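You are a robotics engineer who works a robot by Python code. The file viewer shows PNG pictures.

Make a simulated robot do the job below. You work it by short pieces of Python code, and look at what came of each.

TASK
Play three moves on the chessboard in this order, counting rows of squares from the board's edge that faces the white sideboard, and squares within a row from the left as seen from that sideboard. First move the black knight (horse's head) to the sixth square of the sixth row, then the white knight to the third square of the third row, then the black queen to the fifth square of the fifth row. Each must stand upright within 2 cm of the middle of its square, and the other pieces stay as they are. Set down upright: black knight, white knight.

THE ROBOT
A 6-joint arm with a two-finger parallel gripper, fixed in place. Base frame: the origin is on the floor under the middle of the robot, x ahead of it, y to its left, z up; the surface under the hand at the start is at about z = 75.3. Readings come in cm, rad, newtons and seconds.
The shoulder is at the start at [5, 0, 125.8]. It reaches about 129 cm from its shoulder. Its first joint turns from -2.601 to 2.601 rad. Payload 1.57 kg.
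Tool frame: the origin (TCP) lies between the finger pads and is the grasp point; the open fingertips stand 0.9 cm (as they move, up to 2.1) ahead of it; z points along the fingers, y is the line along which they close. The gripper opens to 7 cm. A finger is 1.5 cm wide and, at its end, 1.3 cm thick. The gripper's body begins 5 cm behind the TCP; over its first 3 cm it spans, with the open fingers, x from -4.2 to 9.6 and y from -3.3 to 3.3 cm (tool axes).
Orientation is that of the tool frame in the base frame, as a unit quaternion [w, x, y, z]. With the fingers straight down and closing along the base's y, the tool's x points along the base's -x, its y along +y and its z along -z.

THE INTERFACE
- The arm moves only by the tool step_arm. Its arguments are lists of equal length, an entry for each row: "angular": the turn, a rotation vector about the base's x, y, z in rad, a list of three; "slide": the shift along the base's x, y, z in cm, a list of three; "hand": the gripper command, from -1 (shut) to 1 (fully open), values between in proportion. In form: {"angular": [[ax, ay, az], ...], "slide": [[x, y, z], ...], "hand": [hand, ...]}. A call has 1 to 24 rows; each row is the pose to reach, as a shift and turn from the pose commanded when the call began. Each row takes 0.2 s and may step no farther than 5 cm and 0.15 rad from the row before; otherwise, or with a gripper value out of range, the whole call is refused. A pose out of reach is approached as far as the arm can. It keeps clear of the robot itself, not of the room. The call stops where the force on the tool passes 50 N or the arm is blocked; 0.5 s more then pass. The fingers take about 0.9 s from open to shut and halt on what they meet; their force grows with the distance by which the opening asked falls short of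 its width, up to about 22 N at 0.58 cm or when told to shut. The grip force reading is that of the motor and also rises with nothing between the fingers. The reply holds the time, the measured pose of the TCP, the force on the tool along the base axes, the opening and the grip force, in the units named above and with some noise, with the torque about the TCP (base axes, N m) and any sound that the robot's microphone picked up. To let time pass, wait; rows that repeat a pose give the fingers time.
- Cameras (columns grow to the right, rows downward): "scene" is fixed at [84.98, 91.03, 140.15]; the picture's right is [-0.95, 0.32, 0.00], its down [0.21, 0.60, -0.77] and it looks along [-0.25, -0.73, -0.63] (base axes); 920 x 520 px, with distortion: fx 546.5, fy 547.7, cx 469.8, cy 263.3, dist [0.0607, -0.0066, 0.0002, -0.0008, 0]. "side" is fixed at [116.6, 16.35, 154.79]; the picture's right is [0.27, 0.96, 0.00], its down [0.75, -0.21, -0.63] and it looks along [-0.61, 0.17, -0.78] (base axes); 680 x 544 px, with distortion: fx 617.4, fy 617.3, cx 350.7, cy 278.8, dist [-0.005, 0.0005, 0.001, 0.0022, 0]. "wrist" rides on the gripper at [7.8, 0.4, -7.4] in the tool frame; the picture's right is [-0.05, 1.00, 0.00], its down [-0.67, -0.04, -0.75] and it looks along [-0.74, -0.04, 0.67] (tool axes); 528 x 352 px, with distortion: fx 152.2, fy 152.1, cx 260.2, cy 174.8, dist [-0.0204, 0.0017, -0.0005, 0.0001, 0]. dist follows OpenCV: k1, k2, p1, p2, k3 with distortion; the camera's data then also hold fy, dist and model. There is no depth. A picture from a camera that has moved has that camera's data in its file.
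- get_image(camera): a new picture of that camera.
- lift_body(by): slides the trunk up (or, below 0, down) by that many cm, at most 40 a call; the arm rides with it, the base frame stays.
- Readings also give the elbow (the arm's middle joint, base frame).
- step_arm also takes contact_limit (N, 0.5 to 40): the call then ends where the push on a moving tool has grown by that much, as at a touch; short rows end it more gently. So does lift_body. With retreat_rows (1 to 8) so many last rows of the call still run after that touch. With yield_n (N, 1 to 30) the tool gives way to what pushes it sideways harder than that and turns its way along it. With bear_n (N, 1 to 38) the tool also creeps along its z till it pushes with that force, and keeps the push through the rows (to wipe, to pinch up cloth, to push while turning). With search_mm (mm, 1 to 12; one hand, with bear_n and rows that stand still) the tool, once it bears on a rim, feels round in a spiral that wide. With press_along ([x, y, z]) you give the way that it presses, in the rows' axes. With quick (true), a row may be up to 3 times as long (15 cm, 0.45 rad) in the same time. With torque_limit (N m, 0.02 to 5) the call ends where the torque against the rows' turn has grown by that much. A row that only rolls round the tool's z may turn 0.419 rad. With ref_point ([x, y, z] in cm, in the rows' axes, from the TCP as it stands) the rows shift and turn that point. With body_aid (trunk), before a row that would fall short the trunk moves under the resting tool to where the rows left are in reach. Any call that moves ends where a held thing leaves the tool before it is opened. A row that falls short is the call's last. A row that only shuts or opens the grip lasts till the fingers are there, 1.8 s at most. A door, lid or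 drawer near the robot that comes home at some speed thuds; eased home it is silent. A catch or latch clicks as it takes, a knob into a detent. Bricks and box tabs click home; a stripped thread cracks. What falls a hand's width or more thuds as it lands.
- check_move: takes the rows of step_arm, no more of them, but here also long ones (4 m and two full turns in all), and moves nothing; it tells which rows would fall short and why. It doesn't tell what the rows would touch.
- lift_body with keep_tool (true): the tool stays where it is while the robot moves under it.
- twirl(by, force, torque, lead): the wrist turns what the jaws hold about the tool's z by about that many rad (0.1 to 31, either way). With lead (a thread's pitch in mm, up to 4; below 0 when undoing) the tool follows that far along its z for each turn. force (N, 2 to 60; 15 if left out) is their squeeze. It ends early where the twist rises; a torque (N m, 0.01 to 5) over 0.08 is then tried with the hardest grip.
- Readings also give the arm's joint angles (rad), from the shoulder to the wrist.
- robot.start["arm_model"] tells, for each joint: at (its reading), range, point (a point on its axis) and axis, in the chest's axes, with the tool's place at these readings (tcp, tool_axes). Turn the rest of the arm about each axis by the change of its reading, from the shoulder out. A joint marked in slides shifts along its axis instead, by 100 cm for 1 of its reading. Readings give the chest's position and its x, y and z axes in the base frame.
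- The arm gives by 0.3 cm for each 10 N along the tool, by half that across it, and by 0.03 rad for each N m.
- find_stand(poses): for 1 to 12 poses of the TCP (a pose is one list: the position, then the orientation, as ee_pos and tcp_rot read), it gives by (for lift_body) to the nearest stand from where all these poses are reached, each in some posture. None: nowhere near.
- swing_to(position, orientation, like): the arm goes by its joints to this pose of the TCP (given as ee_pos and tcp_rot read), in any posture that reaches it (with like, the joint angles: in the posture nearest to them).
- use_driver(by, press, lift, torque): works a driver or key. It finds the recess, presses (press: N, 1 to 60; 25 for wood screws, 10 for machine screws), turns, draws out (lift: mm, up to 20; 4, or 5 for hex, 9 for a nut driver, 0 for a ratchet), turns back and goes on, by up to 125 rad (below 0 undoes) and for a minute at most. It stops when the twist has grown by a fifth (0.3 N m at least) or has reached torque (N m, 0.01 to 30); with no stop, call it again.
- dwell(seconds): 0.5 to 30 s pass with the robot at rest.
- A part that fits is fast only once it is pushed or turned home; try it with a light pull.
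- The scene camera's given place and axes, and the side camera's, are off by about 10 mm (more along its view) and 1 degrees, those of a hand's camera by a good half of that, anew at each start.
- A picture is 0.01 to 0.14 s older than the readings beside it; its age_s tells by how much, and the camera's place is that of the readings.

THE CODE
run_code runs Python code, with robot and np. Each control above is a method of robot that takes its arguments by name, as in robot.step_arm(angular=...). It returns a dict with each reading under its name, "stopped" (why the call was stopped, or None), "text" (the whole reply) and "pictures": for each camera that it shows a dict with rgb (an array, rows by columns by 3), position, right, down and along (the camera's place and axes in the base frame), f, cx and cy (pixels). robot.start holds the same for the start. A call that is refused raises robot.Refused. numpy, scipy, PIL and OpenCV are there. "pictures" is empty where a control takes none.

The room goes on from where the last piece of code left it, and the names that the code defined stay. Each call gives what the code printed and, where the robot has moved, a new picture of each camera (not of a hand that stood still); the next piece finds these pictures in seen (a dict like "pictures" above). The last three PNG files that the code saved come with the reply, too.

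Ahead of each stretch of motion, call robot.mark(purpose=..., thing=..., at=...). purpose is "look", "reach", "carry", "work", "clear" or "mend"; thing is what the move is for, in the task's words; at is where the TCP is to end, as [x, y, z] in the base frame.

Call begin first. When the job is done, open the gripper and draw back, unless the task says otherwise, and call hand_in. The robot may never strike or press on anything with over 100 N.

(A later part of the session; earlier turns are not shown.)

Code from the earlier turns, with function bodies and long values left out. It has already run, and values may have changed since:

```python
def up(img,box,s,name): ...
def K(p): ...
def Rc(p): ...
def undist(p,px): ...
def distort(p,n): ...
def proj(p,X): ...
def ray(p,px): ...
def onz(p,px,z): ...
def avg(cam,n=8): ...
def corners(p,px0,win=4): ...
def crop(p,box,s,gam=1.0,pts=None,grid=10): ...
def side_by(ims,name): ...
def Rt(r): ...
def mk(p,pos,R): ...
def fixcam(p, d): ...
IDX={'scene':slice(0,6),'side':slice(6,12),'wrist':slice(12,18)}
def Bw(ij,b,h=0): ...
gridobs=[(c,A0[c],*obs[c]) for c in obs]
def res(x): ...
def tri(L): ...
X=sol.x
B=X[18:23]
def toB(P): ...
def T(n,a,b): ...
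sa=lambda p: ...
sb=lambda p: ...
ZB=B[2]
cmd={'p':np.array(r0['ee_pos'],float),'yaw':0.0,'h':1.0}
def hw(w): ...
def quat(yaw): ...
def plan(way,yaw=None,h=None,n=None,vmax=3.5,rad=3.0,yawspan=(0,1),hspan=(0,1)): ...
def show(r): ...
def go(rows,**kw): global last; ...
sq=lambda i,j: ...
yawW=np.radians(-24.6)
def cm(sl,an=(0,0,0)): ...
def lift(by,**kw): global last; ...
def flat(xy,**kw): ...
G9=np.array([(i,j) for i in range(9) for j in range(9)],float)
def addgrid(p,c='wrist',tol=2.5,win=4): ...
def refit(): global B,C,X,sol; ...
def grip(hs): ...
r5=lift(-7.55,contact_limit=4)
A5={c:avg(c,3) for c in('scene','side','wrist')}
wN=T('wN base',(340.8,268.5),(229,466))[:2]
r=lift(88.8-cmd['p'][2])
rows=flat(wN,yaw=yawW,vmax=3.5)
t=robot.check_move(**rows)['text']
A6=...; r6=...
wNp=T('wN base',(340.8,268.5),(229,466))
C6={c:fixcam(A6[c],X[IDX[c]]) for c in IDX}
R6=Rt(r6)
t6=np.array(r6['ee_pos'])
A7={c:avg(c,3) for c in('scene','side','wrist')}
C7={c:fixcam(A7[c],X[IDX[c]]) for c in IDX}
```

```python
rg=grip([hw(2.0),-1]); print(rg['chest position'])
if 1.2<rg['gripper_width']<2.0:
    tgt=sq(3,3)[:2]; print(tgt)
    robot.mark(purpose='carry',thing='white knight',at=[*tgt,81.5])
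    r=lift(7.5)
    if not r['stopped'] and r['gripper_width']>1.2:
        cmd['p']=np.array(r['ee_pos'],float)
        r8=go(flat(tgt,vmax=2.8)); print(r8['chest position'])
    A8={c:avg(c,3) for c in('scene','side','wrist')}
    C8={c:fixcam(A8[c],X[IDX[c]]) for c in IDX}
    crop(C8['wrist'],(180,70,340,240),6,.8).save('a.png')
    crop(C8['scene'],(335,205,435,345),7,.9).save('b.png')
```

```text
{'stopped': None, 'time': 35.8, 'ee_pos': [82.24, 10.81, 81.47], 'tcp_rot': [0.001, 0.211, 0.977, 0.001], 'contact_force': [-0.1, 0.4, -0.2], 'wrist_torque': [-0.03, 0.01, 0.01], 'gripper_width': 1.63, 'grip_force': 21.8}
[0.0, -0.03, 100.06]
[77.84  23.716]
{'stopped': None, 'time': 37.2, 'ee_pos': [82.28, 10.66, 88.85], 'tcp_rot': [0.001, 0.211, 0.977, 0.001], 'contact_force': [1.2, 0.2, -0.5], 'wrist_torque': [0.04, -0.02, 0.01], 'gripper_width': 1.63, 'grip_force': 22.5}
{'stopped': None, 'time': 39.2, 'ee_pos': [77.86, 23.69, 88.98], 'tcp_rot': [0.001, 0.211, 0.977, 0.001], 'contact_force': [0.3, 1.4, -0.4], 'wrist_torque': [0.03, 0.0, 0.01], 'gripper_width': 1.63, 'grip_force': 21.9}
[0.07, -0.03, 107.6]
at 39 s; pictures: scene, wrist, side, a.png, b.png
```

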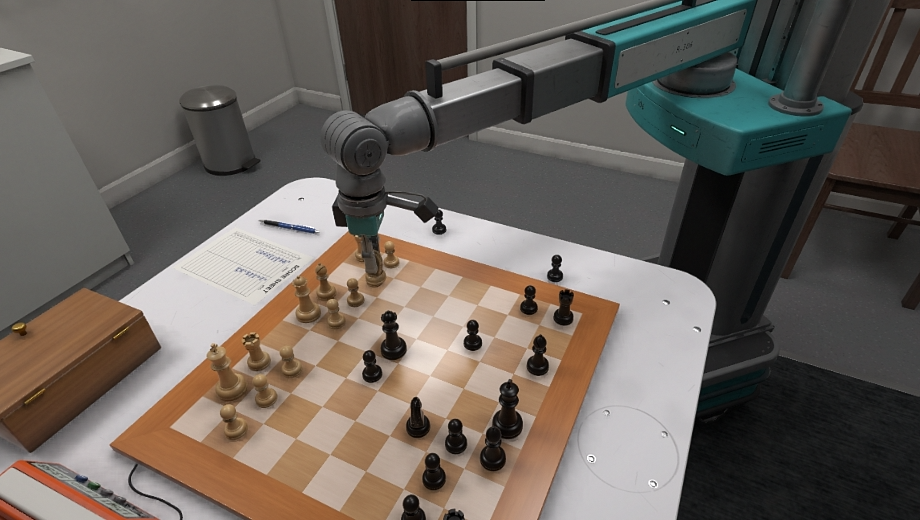

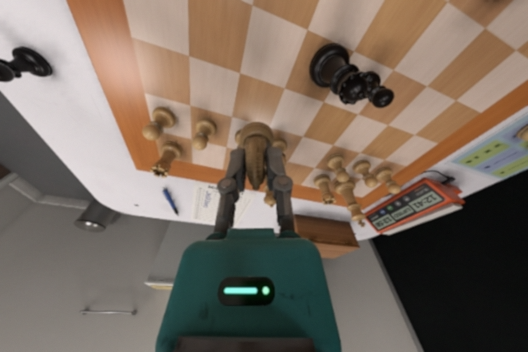

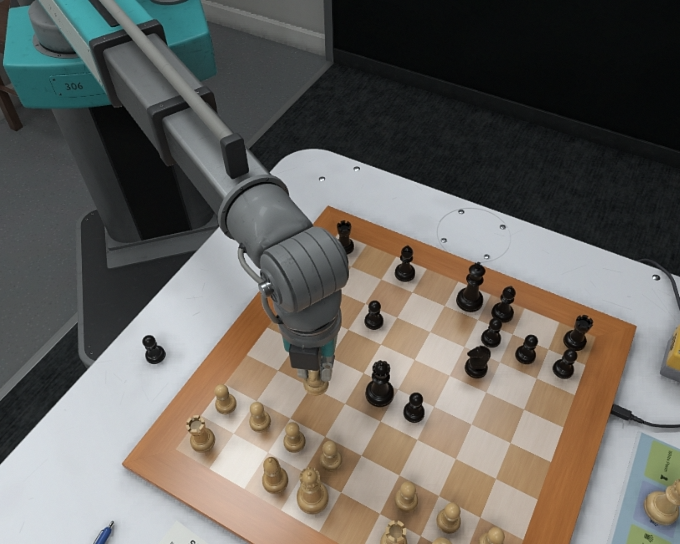

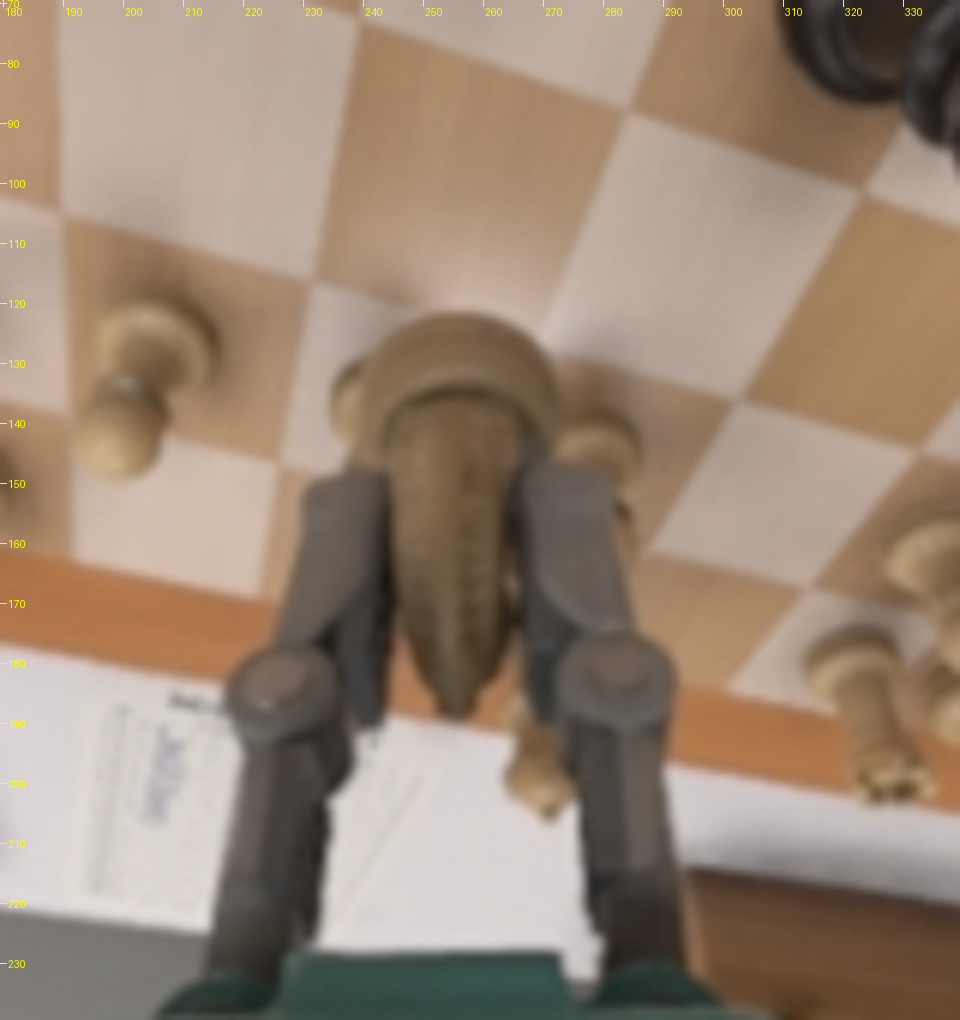

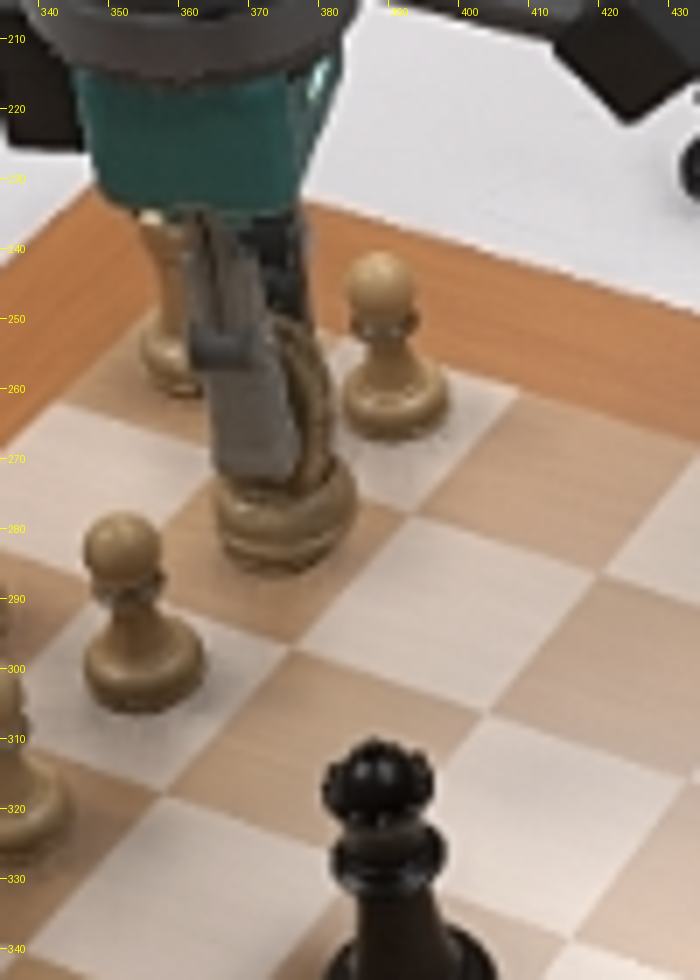

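```python
addgrid(A8['wrist'],tol=3); refit()
r9=lift(-7.55,contact_limit=4); print(r9['chest position'])
A9={c:avg(c,3) for c in('scene','side','wrist')}
C9={c:fixcam(A9[c],X[IDX[c]]) for c in IDX}
crop(C9['wrist'],(180,70,340,240),6,.8).save('a.png')
crop(C9['scene'],(335,225,435,365),7,.9).save('b.png')
```

```text
[[1.0, 2.0], [1.0, 3.0], [2.0, 2.0], [2.0, 3.0], [3.0, 3.0], [3.0, 4.0], [5.0, 3.0], [6.0, 3.0], [6.0, 4.0], [6.0, 5.0], [7.0, 3.0], [7.0, 4.0], [7.0, 5.0]] [[0.2, 0.1], [0.3, -0.4], [-0.0, -0.1], [0.4, -0.0], [0.6, -0.1], [0.7, -0.0], [0.3, 0.2], [0.2, 0.3], [0.3, 0.3], [0.7, 0.4], [0.2, 0.3], [0.4, 0.3], [0.3, 0.5]]
[77.833 35.392 76.69   0.788  5.501] 50.654910221912886 [ 0.404 -0.121 -0.683 -0.002  0.005 -0.002]
{'stopped': 'the force on the tool changed by as much as was asked; the commanded pose is now the measured one', 'time': 44.7, 'ee_pos': [77.84, 23.73, 81.49], 'tcp_rot': [0.001, 0.211, 0.977, 0.001], 'contact_force': [1.6, -0.1, 7.7], 'wrist_torque': [0.0, -0.02, 0.03], 'gripper_width': 1.63, 'grip_force': 22.3}
time: 44.7
ee_pos: [77.84, 23.73, 81.49]
tcp_rot: [0.001, 0.211, 0.977, 0.001]
contact_force: [1.6, -0.1, 7.7]
wrist_torque: [0.0, -0.02, 0.03]
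gripper_width: 1.63
grip_force: 22.3
joint angles: [-0.316, 0.0, 0.143, 0.143, 0.002, -1.567, 0.742]
elbow: [68.22, 20.82, 99.98]
trunk travel left (down, up): [-49.3, 47.7]
chest position: [-0.05, 0.05, 99.96]
chest axes: [[1.0, 0.0, 0.0005], [0.0, 1.0, 0.0001], [-0.0005, -0.0001, 1.0]]
stopped: the force on the tool changed by as much as was asked; the commanded pose is now the measured one
[-0.05, 0.05, 99.96]
at 45 s; pictures: scene, wrist, side, a.png, b.png
```

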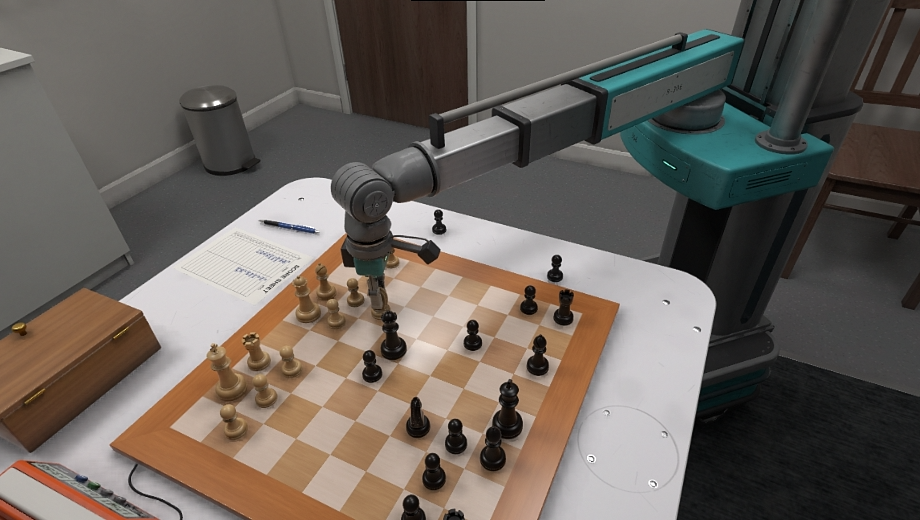

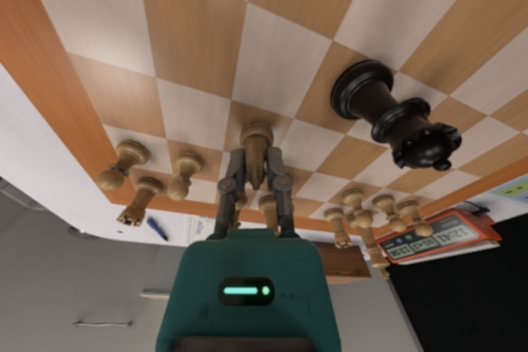

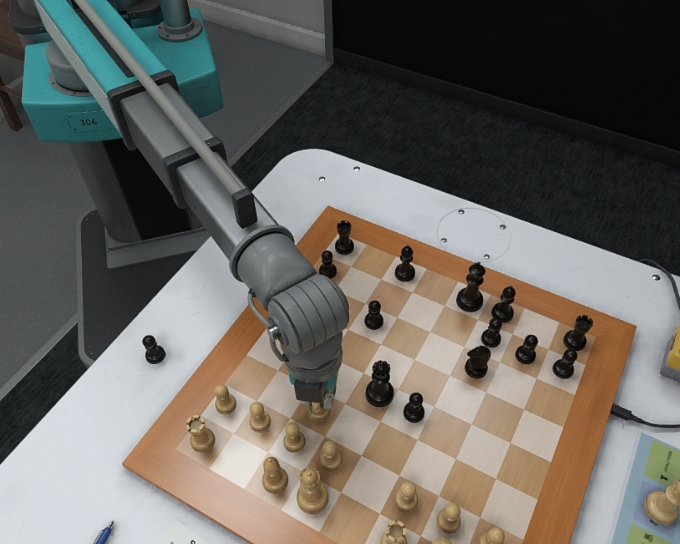

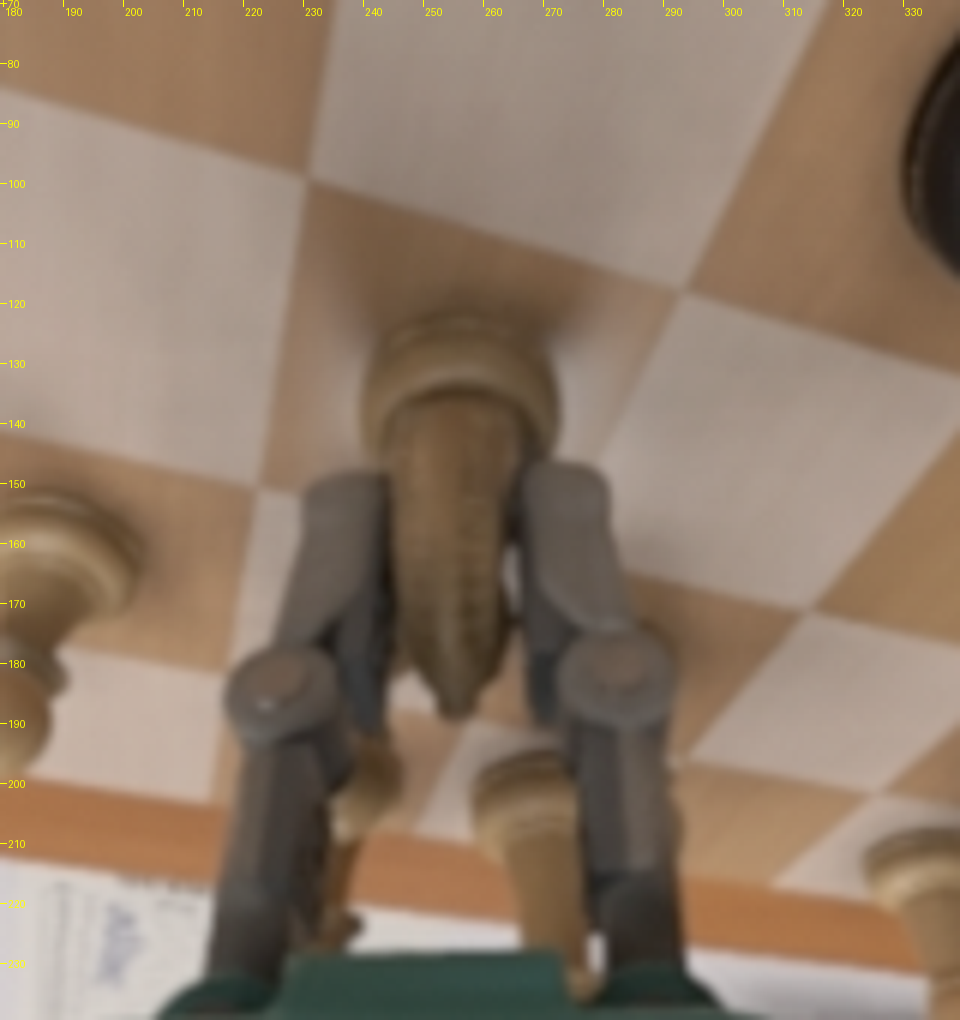

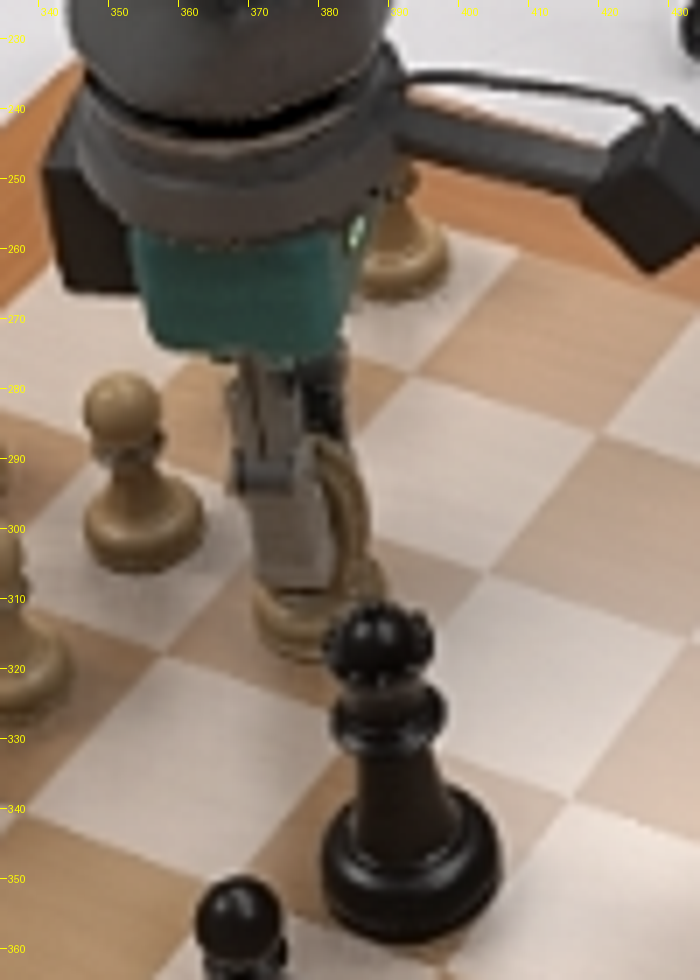

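```python
cmd['p']=np.array(r9['ee_pos'],float)
Q=T('Q crown',(388.5,316.3),(380.8,367.8))[:2]
robot.mark(purpose='clear',thing='white knight',at=[*cmd['p'][:2],88.3])
grip([hw(2.2),hw(3.7)])
r=lift(88.4-cmd['p'][2])
if not r['stopped']:
    robot.mark(purpose='reach',thing='black queen',at=[*Q,83.2])
    r10=go(flat(Q,h=hw(4.3),vmax=2.8))
    A10={c:avg(c,4) for c in('scene','side','wrist')}
    C10={c:fixcam(A10[c],X[IDX[c]]) for c in IDX}
    t=np.array(r10['ee_pos'])
    crop(C10['wrist'],(180,50,340,220),6,.55,proj(C10['wrist'],[[*t[:2],ZB+h] for h in(.5,5.2,7.3,8.2)])).save('a.png')
    crop(C10['side'],(290,330,430,450),7,.8).save('b.png')
```

```text
Q crown [77.833 32.62  83.968] [3.643 3.644 7.277] [array([-0.1,  0. ]), array([-0. , -0.1])]
{'stopped': None, 'time': 46.3, 'ee_pos': [77.87, 23.73, 81.32], 'tcp_rot': [0.002, 0.211, 0.977, 0.001], 'contact_force': [-0.6, -0.1, 0.2], 'wrist_torque': [0.01, 0.02, -0.05], 'gripper_width': 3.72, 'grip_force': 0.0}
{'stopped': None, 'time': 47.7, 'ee_pos': [77.89, 23.88, 88.34], 'tcp_rot': [0.002, 0.211, 0.977, 0.001], 'contact_force': [-0.1, 0.4, -0.4], 'wrist_torque': [-0.02, 0.01, -0.01], 'gripper_width': 3.72, 'grip_force': 0.1}
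{'stopped': None, 'time': 49.3, 'ee_pos': [77.91, 32.68, 88.35], 'tcp_rot': [0.002, 0.211, 0.978, -0.001], 'contact_force': [-0.1, 0.8, 0.2], 'wrist_torque': [0.02, 0.01, 0.0], 'gripper_width': 4.4, 'grip_force': 0.0}
at 49 s; pictures: scene, wrist, side, a.png, b.png
```

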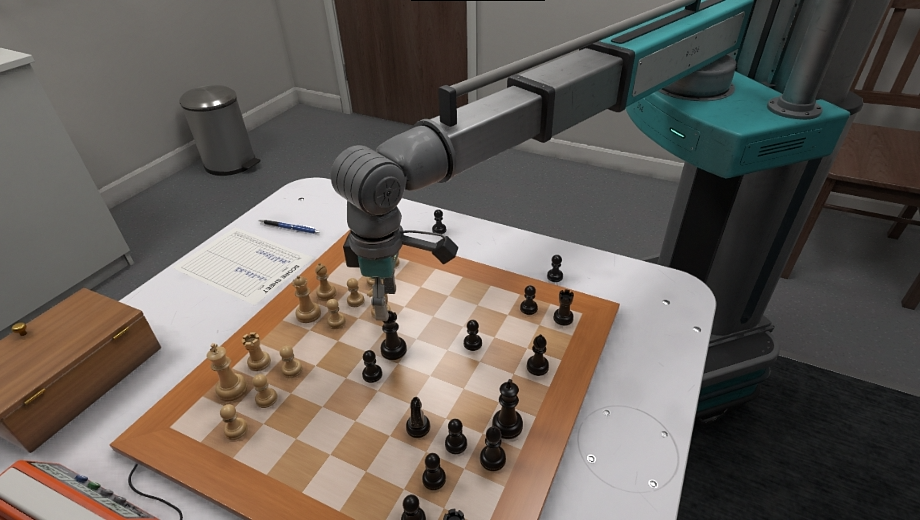

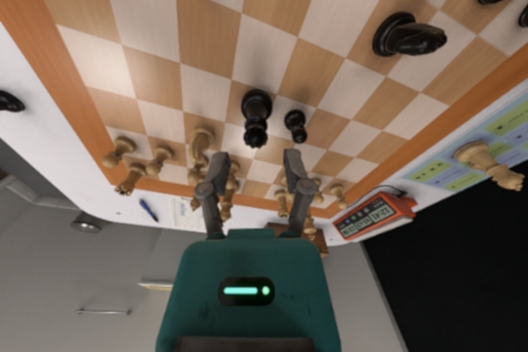

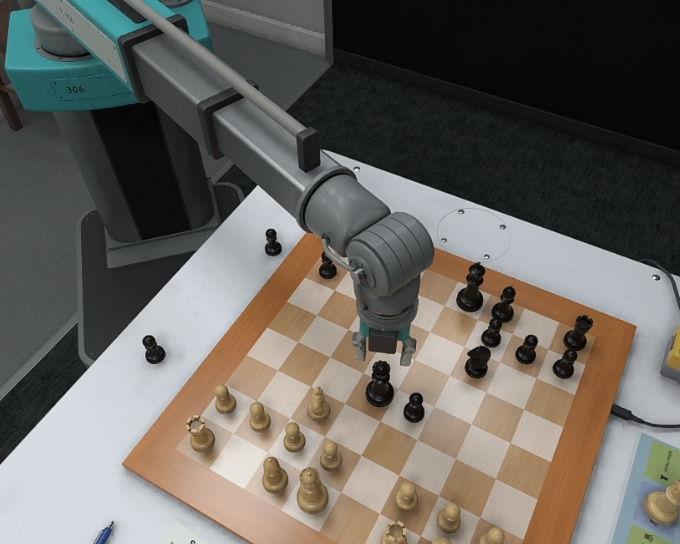

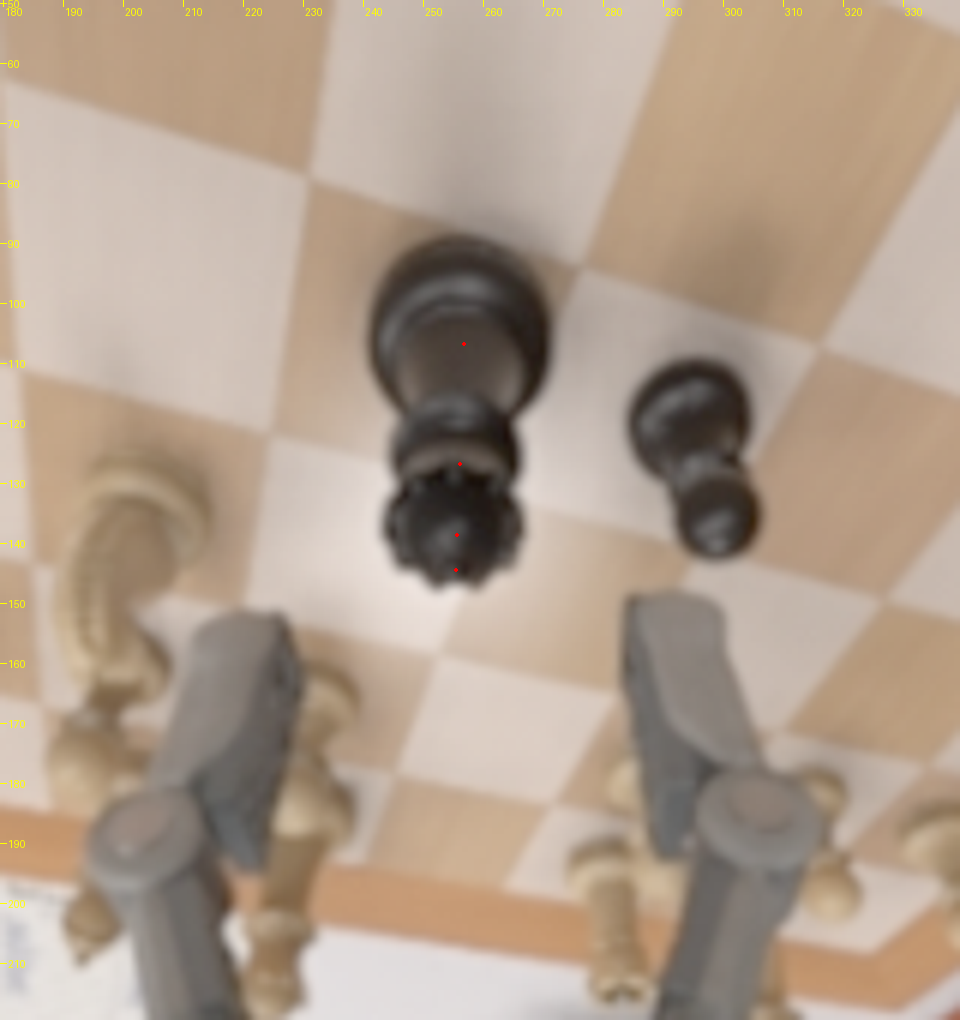

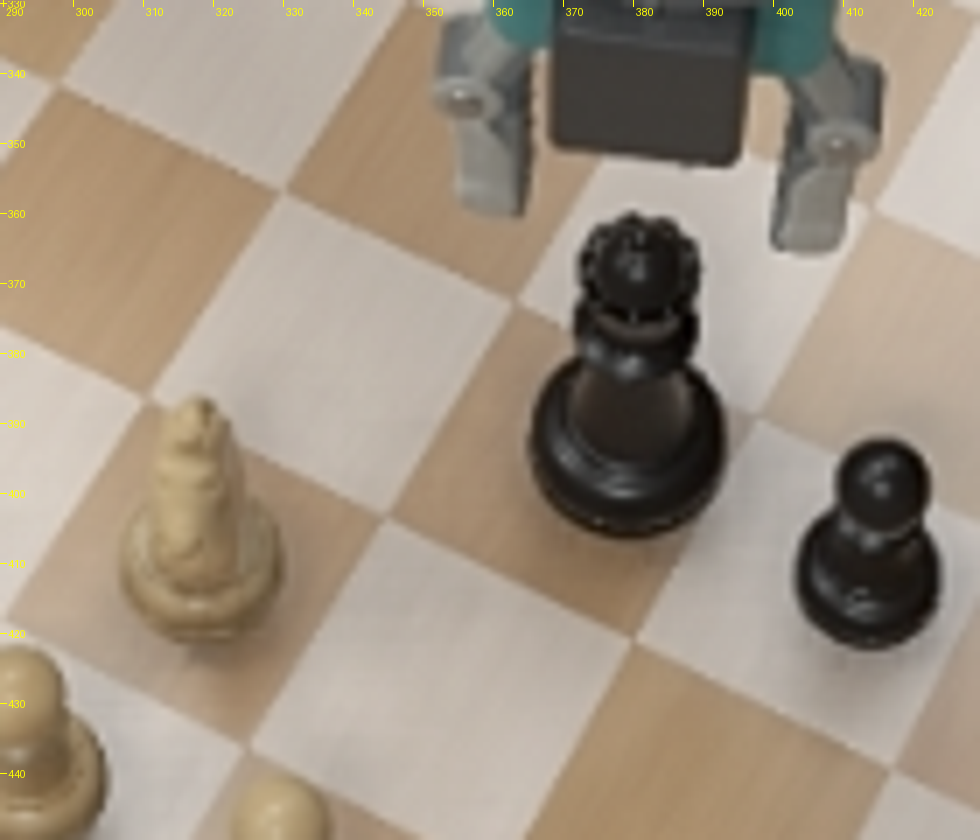

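```python
r11=lift(83.2-r10['ee_pos'][2],contact_limit=5)
A11={c:avg(c,3) for c in('scene','side','wrist')}
C11={c:fixcam(A11[c],X[IDX[c]]) for c in IDX}
t=np.array(r11['ee_pos'])
crop(C11['wrist'],(180,70,340,240),6,.55,proj(C11['wrist'],[[*t[:2],ZB+h] for h in(.5,5.2,7.3,8.2)])).save('a.png')
crop(C11['scene'],(335,270,435,390),8,.7).save('b.png')
```

```text
{'stopped': None, 'time': 53.0, 'ee_pos': [77.93, 32.47, 83.37], 'tcp_rot': [0.002, 0.211, 0.978, 0.0], 'contact_force': [-0.2, -0.9, -0.3], 'wrist_torque': [0.0, 0.0, 0.0], 'gripper_width': 4.4, 'grip_force': 0.0}
at 53 s; pictures: scene, wrist, side, a.png, b.png
```

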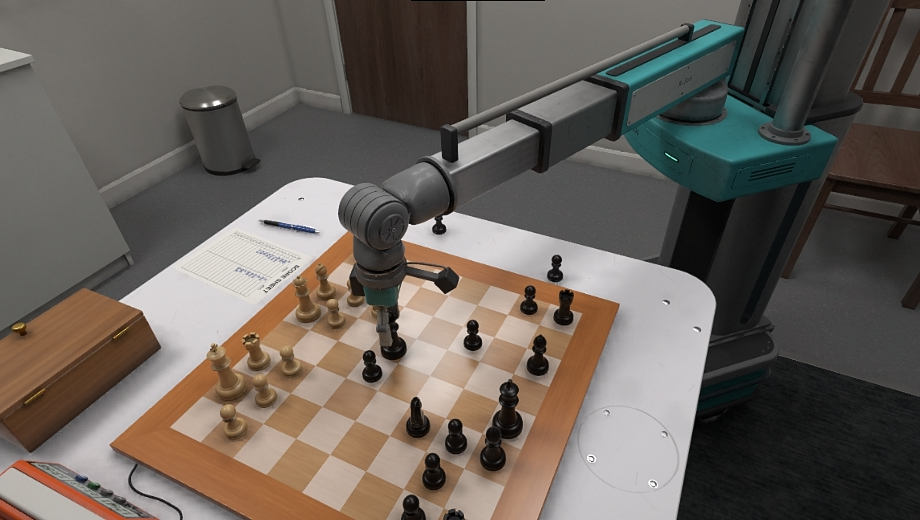

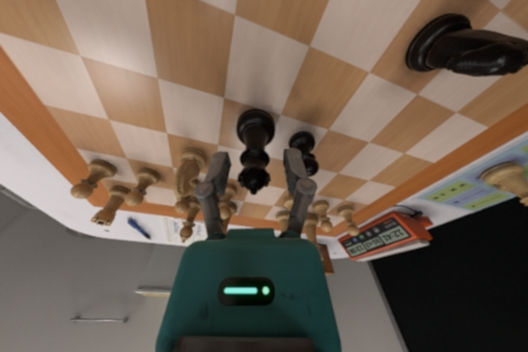

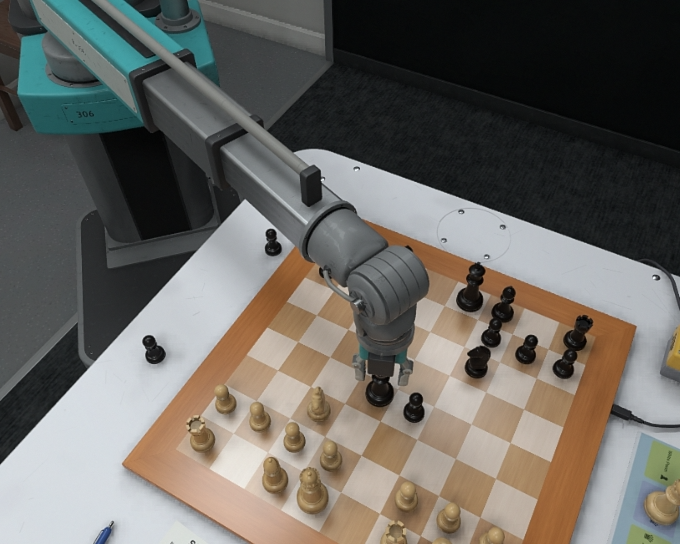

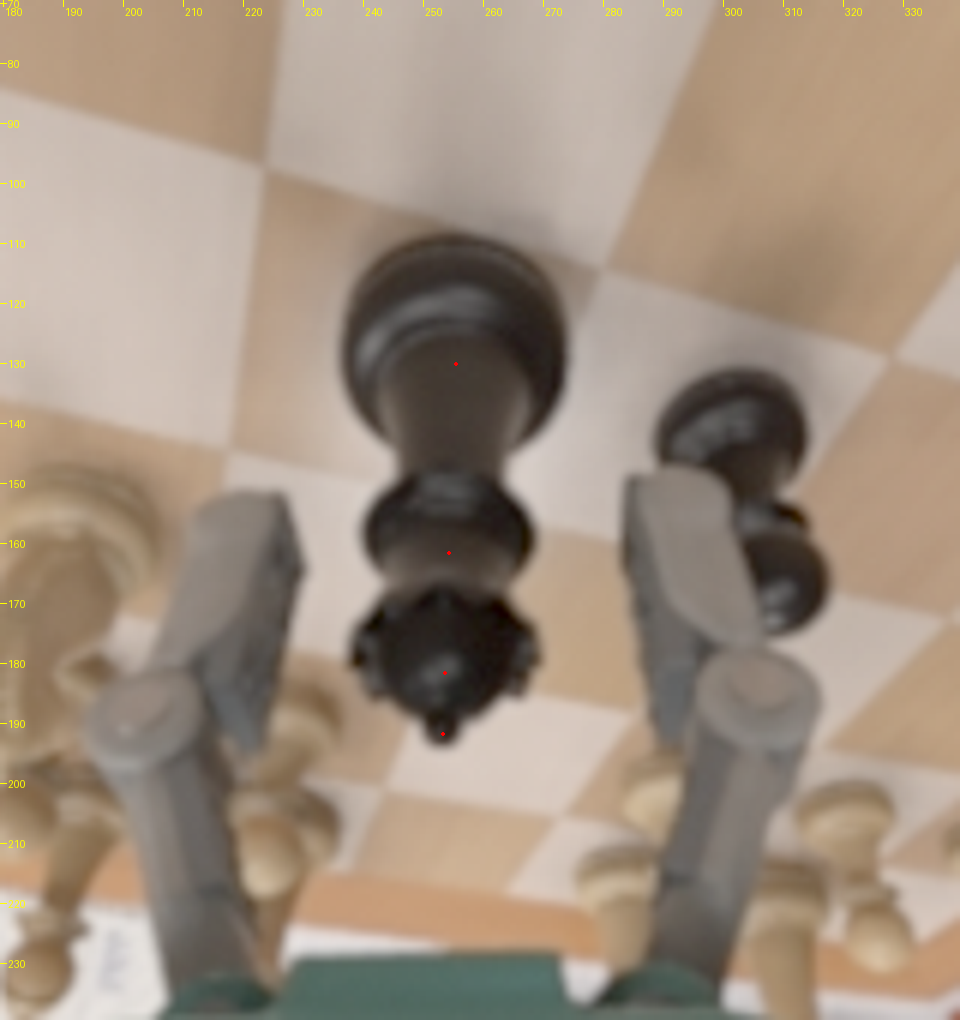

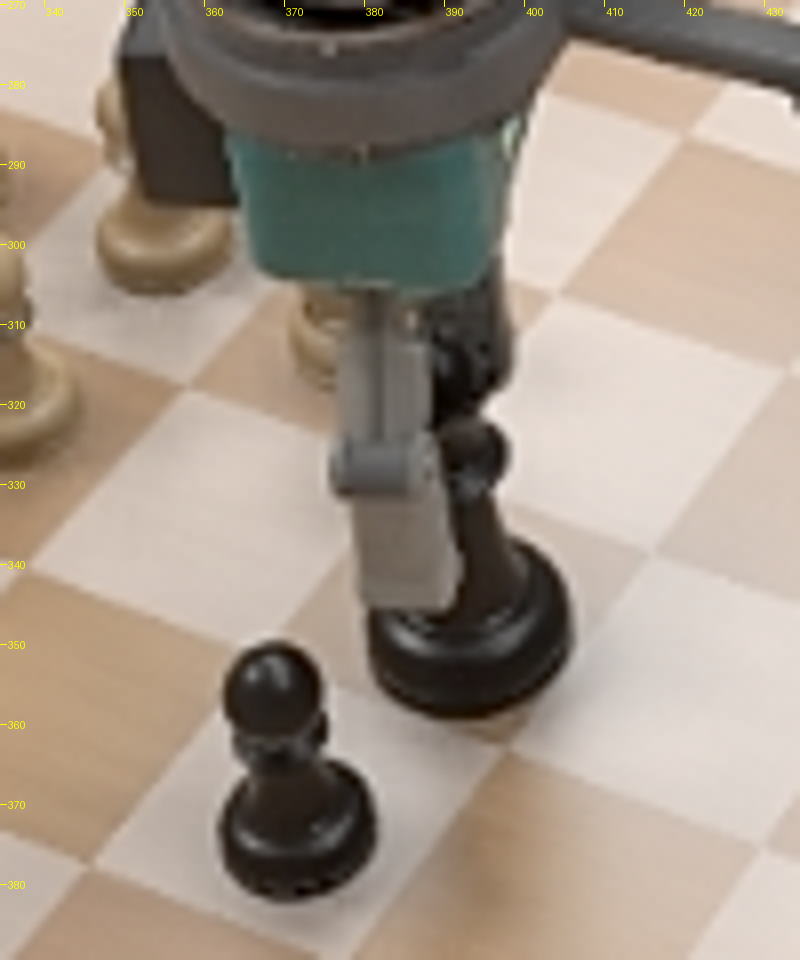

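```python
rg=grip([hw(2.8),-1]); print(rg['chest position'])
if 1.8<rg['gripper_width']<2.7:
    tgt=sq(5,5)[:2]; print(tgt)
    robot.mark(purpose='carry',thing='black queen',at=[*tgt,83.3])
    r12=lift(3.0)
A12={c:avg(c,3) for c in('scene','side','wrist')}
C12={c:fixcam(A12[c],X[IDX[c]]) for c in IDX}
t=np.array(last['ee_pos'])
crop(C12['wrist'],(180,70,340,240),6,.55,proj(C12['wrist'],[[*t[:2],ZB+3+h] for h in(.5,5.2,7.3,8.2)])).save('a.png')
side_by([crop(C12['scene'],(345,270,435,390),8,.7),crop(C12['side'],(340,320,440,440),8,.7)],'b.png')
```

```text
{'stopped': None, 'time': 54.6, 'ee_pos': [77.94, 32.48, 83.38], 'tcp_rot': [0.002, 0.211, 0.978, 0.0], 'contact_force': [-0.3, 0.5, 0.4], 'wrist_torque': [0.03, -0.02, -0.02], 'gripper_width': 2.42, 'grip_force': 22.2}
[0.03, -0.03, 101.91]
[77.824 39.282]
{'stopped': None, 'time': 55.6, 'ee_pos': [77.86, 32.71, 86.12], 'tcp_rot': [0.002, 0.211, 0.978, 0.0], 'contact_force': [1.0, 0.0, -0.5], 'wrist_torque': [0.02, 0.03, 0.0], 'gripper_width': 2.42, 'grip_force': 22.4}
at 56 s; pictures: scene, wrist, side, a.png, b.png
```

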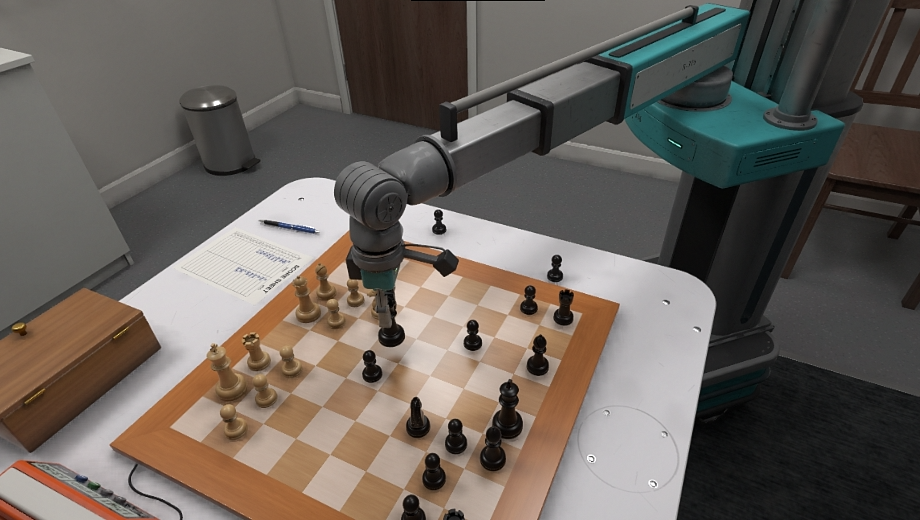

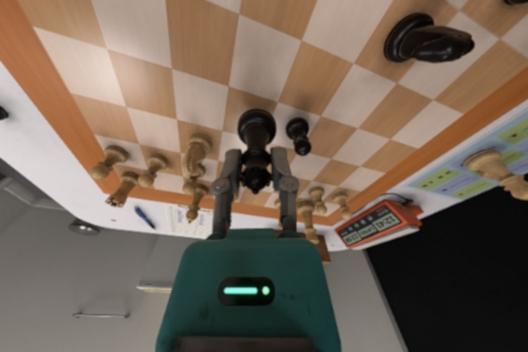

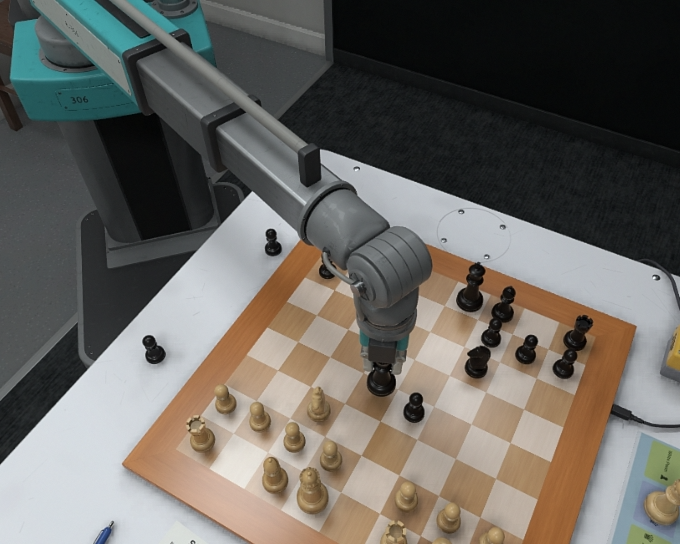

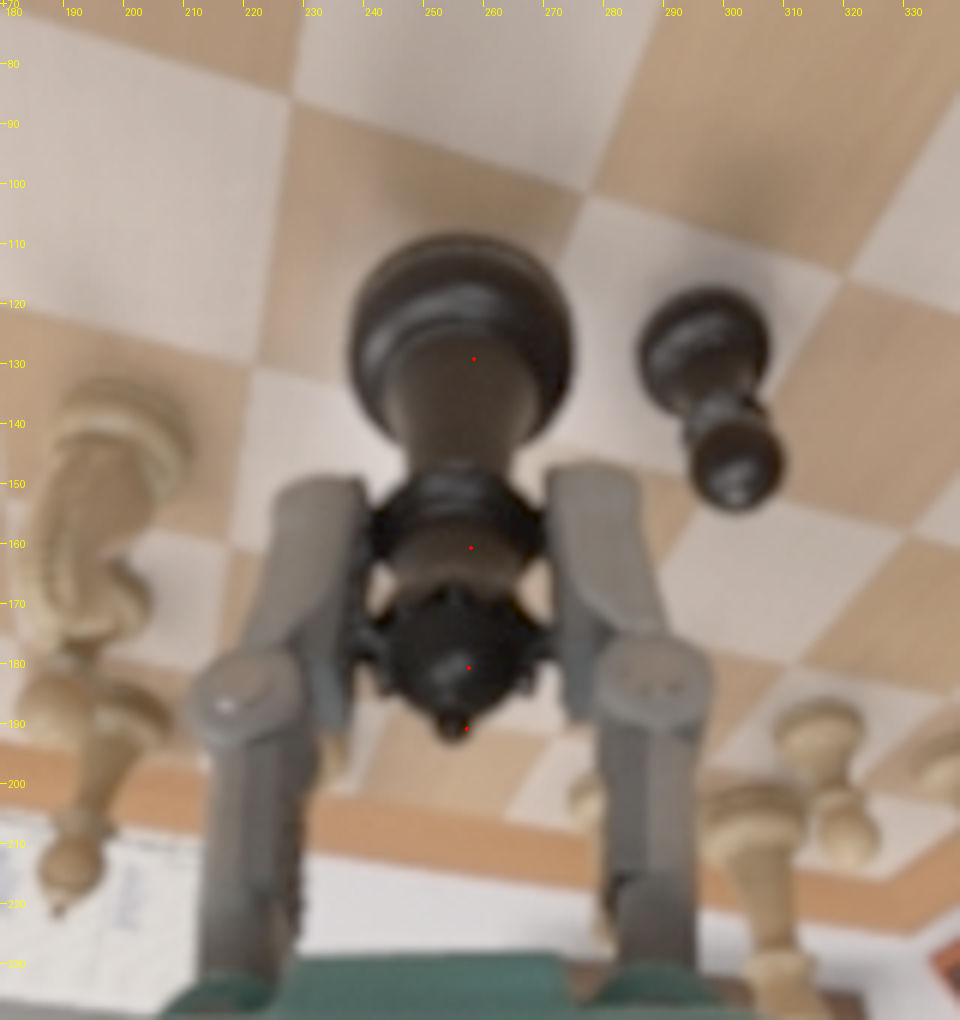

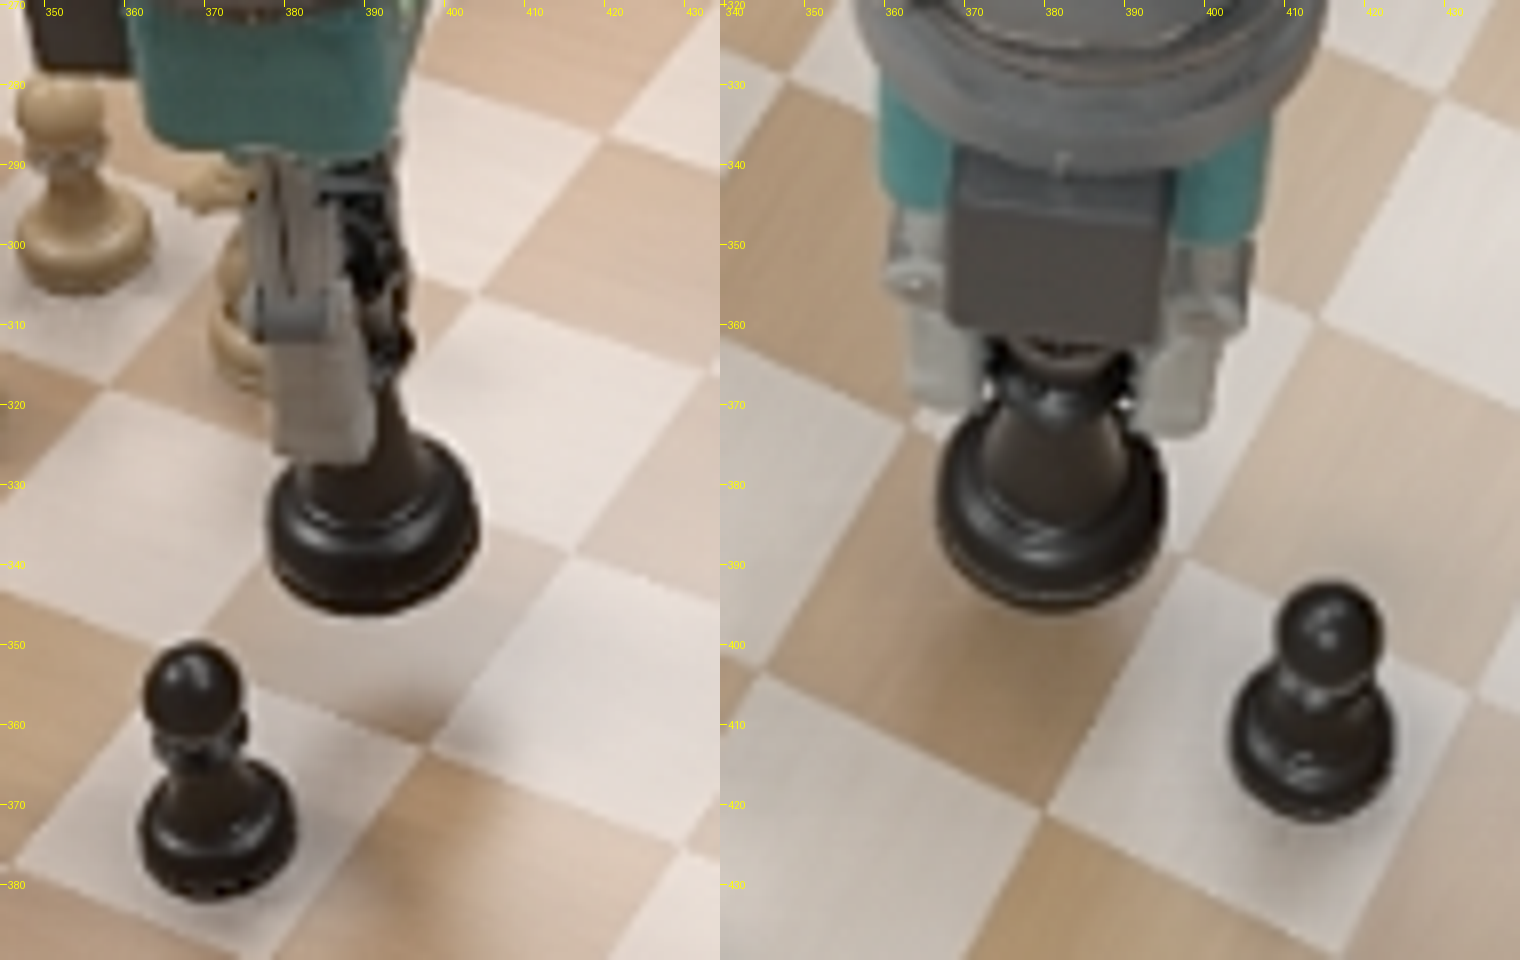

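```python
qb=T('Q base',(391,334),(380.8,382))
d=tgt-qb[:2]; print(d)
r=go(flat(cmd['p'][:2]+d,vmax=2.0))
r13=lift(-3.03,contact_limit=4); print(r13['chest position'])
A13={c:avg(c,3) for c in('scene','side','wrist')}
C13={c:fixcam(A13[c],X[IDX[c]]) for c in IDX}
crop(C13['wrist'],(180,70,340,240),6,.55).save('a.png')
side_by([crop(C13['scene'],(355,295,445,415),8,.7),crop(C13['side'],(380,320,480,440),8,.7)],'b.png')
```

```text
Q base [77.898 32.71  80.324] [3.663 3.648 3.633] [array([-0.3,  0.2]), array([-0.2, -0.3])]
[-0.074  6.571]
{'stopped': None, 'time': 57.1, 'ee_pos': [77.72, 39.25, 86.29], 'tcp_rot': [0.002, 0.211, 0.978, 0.0], 'contact_force': [-0.5, 0.0, -0.2], 'wrist_torque': [0.04, 0.02, 0.0], 'gripper_width': 2.42, 'grip_force': 21.8}
{'stopped': 'the force on the tool changed by as much as was asked; the commanded pose is now the measured one', 'time': 59.9, 'ee_pos': [77.75, 39.21, 83.22], 'tcp_rot': [0.002, 0.211, 0.978, 0.0], 'contact_force': [0.5, -0.2, 6.1], 'wrist_torque': [0.01, -0.04, -0.01], 'gripper_width': 2.42, 'grip_force': 21.8}
time: 59.9
ee_pos: [77.75, 39.21, 83.22]
tcp_rot: [0.002, 0.211, 0.978, 0.0]
contact_force: [0.5, -0.2, 6.1]
wrist_torque: [0.01, -0.04, -0.01]
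gripper_width: 2.42
grip_force: 21.8
joint angles: [-0.496, 0.0, 0.173, 0.173, -0.002, -1.567, 0.922]
elbow: [69.04, 34.5, 101.43]
trunk travel left (down, up): [-51.1, 45.9]
chest position: [0.08, 0.04, 101.9]
chest axes: [[1.0, 0.0, 0.0003], [0.0, 1.0, 0.0002], [-0.0003, -0.0002, 1.0]]
stopped: the force on the tool changed by as much as was asked; the commanded pose is now the measured one
[0.08, 0.04, 101.9]
at 60 s; pictures: scene, wrist, side, a.png, b.png
```

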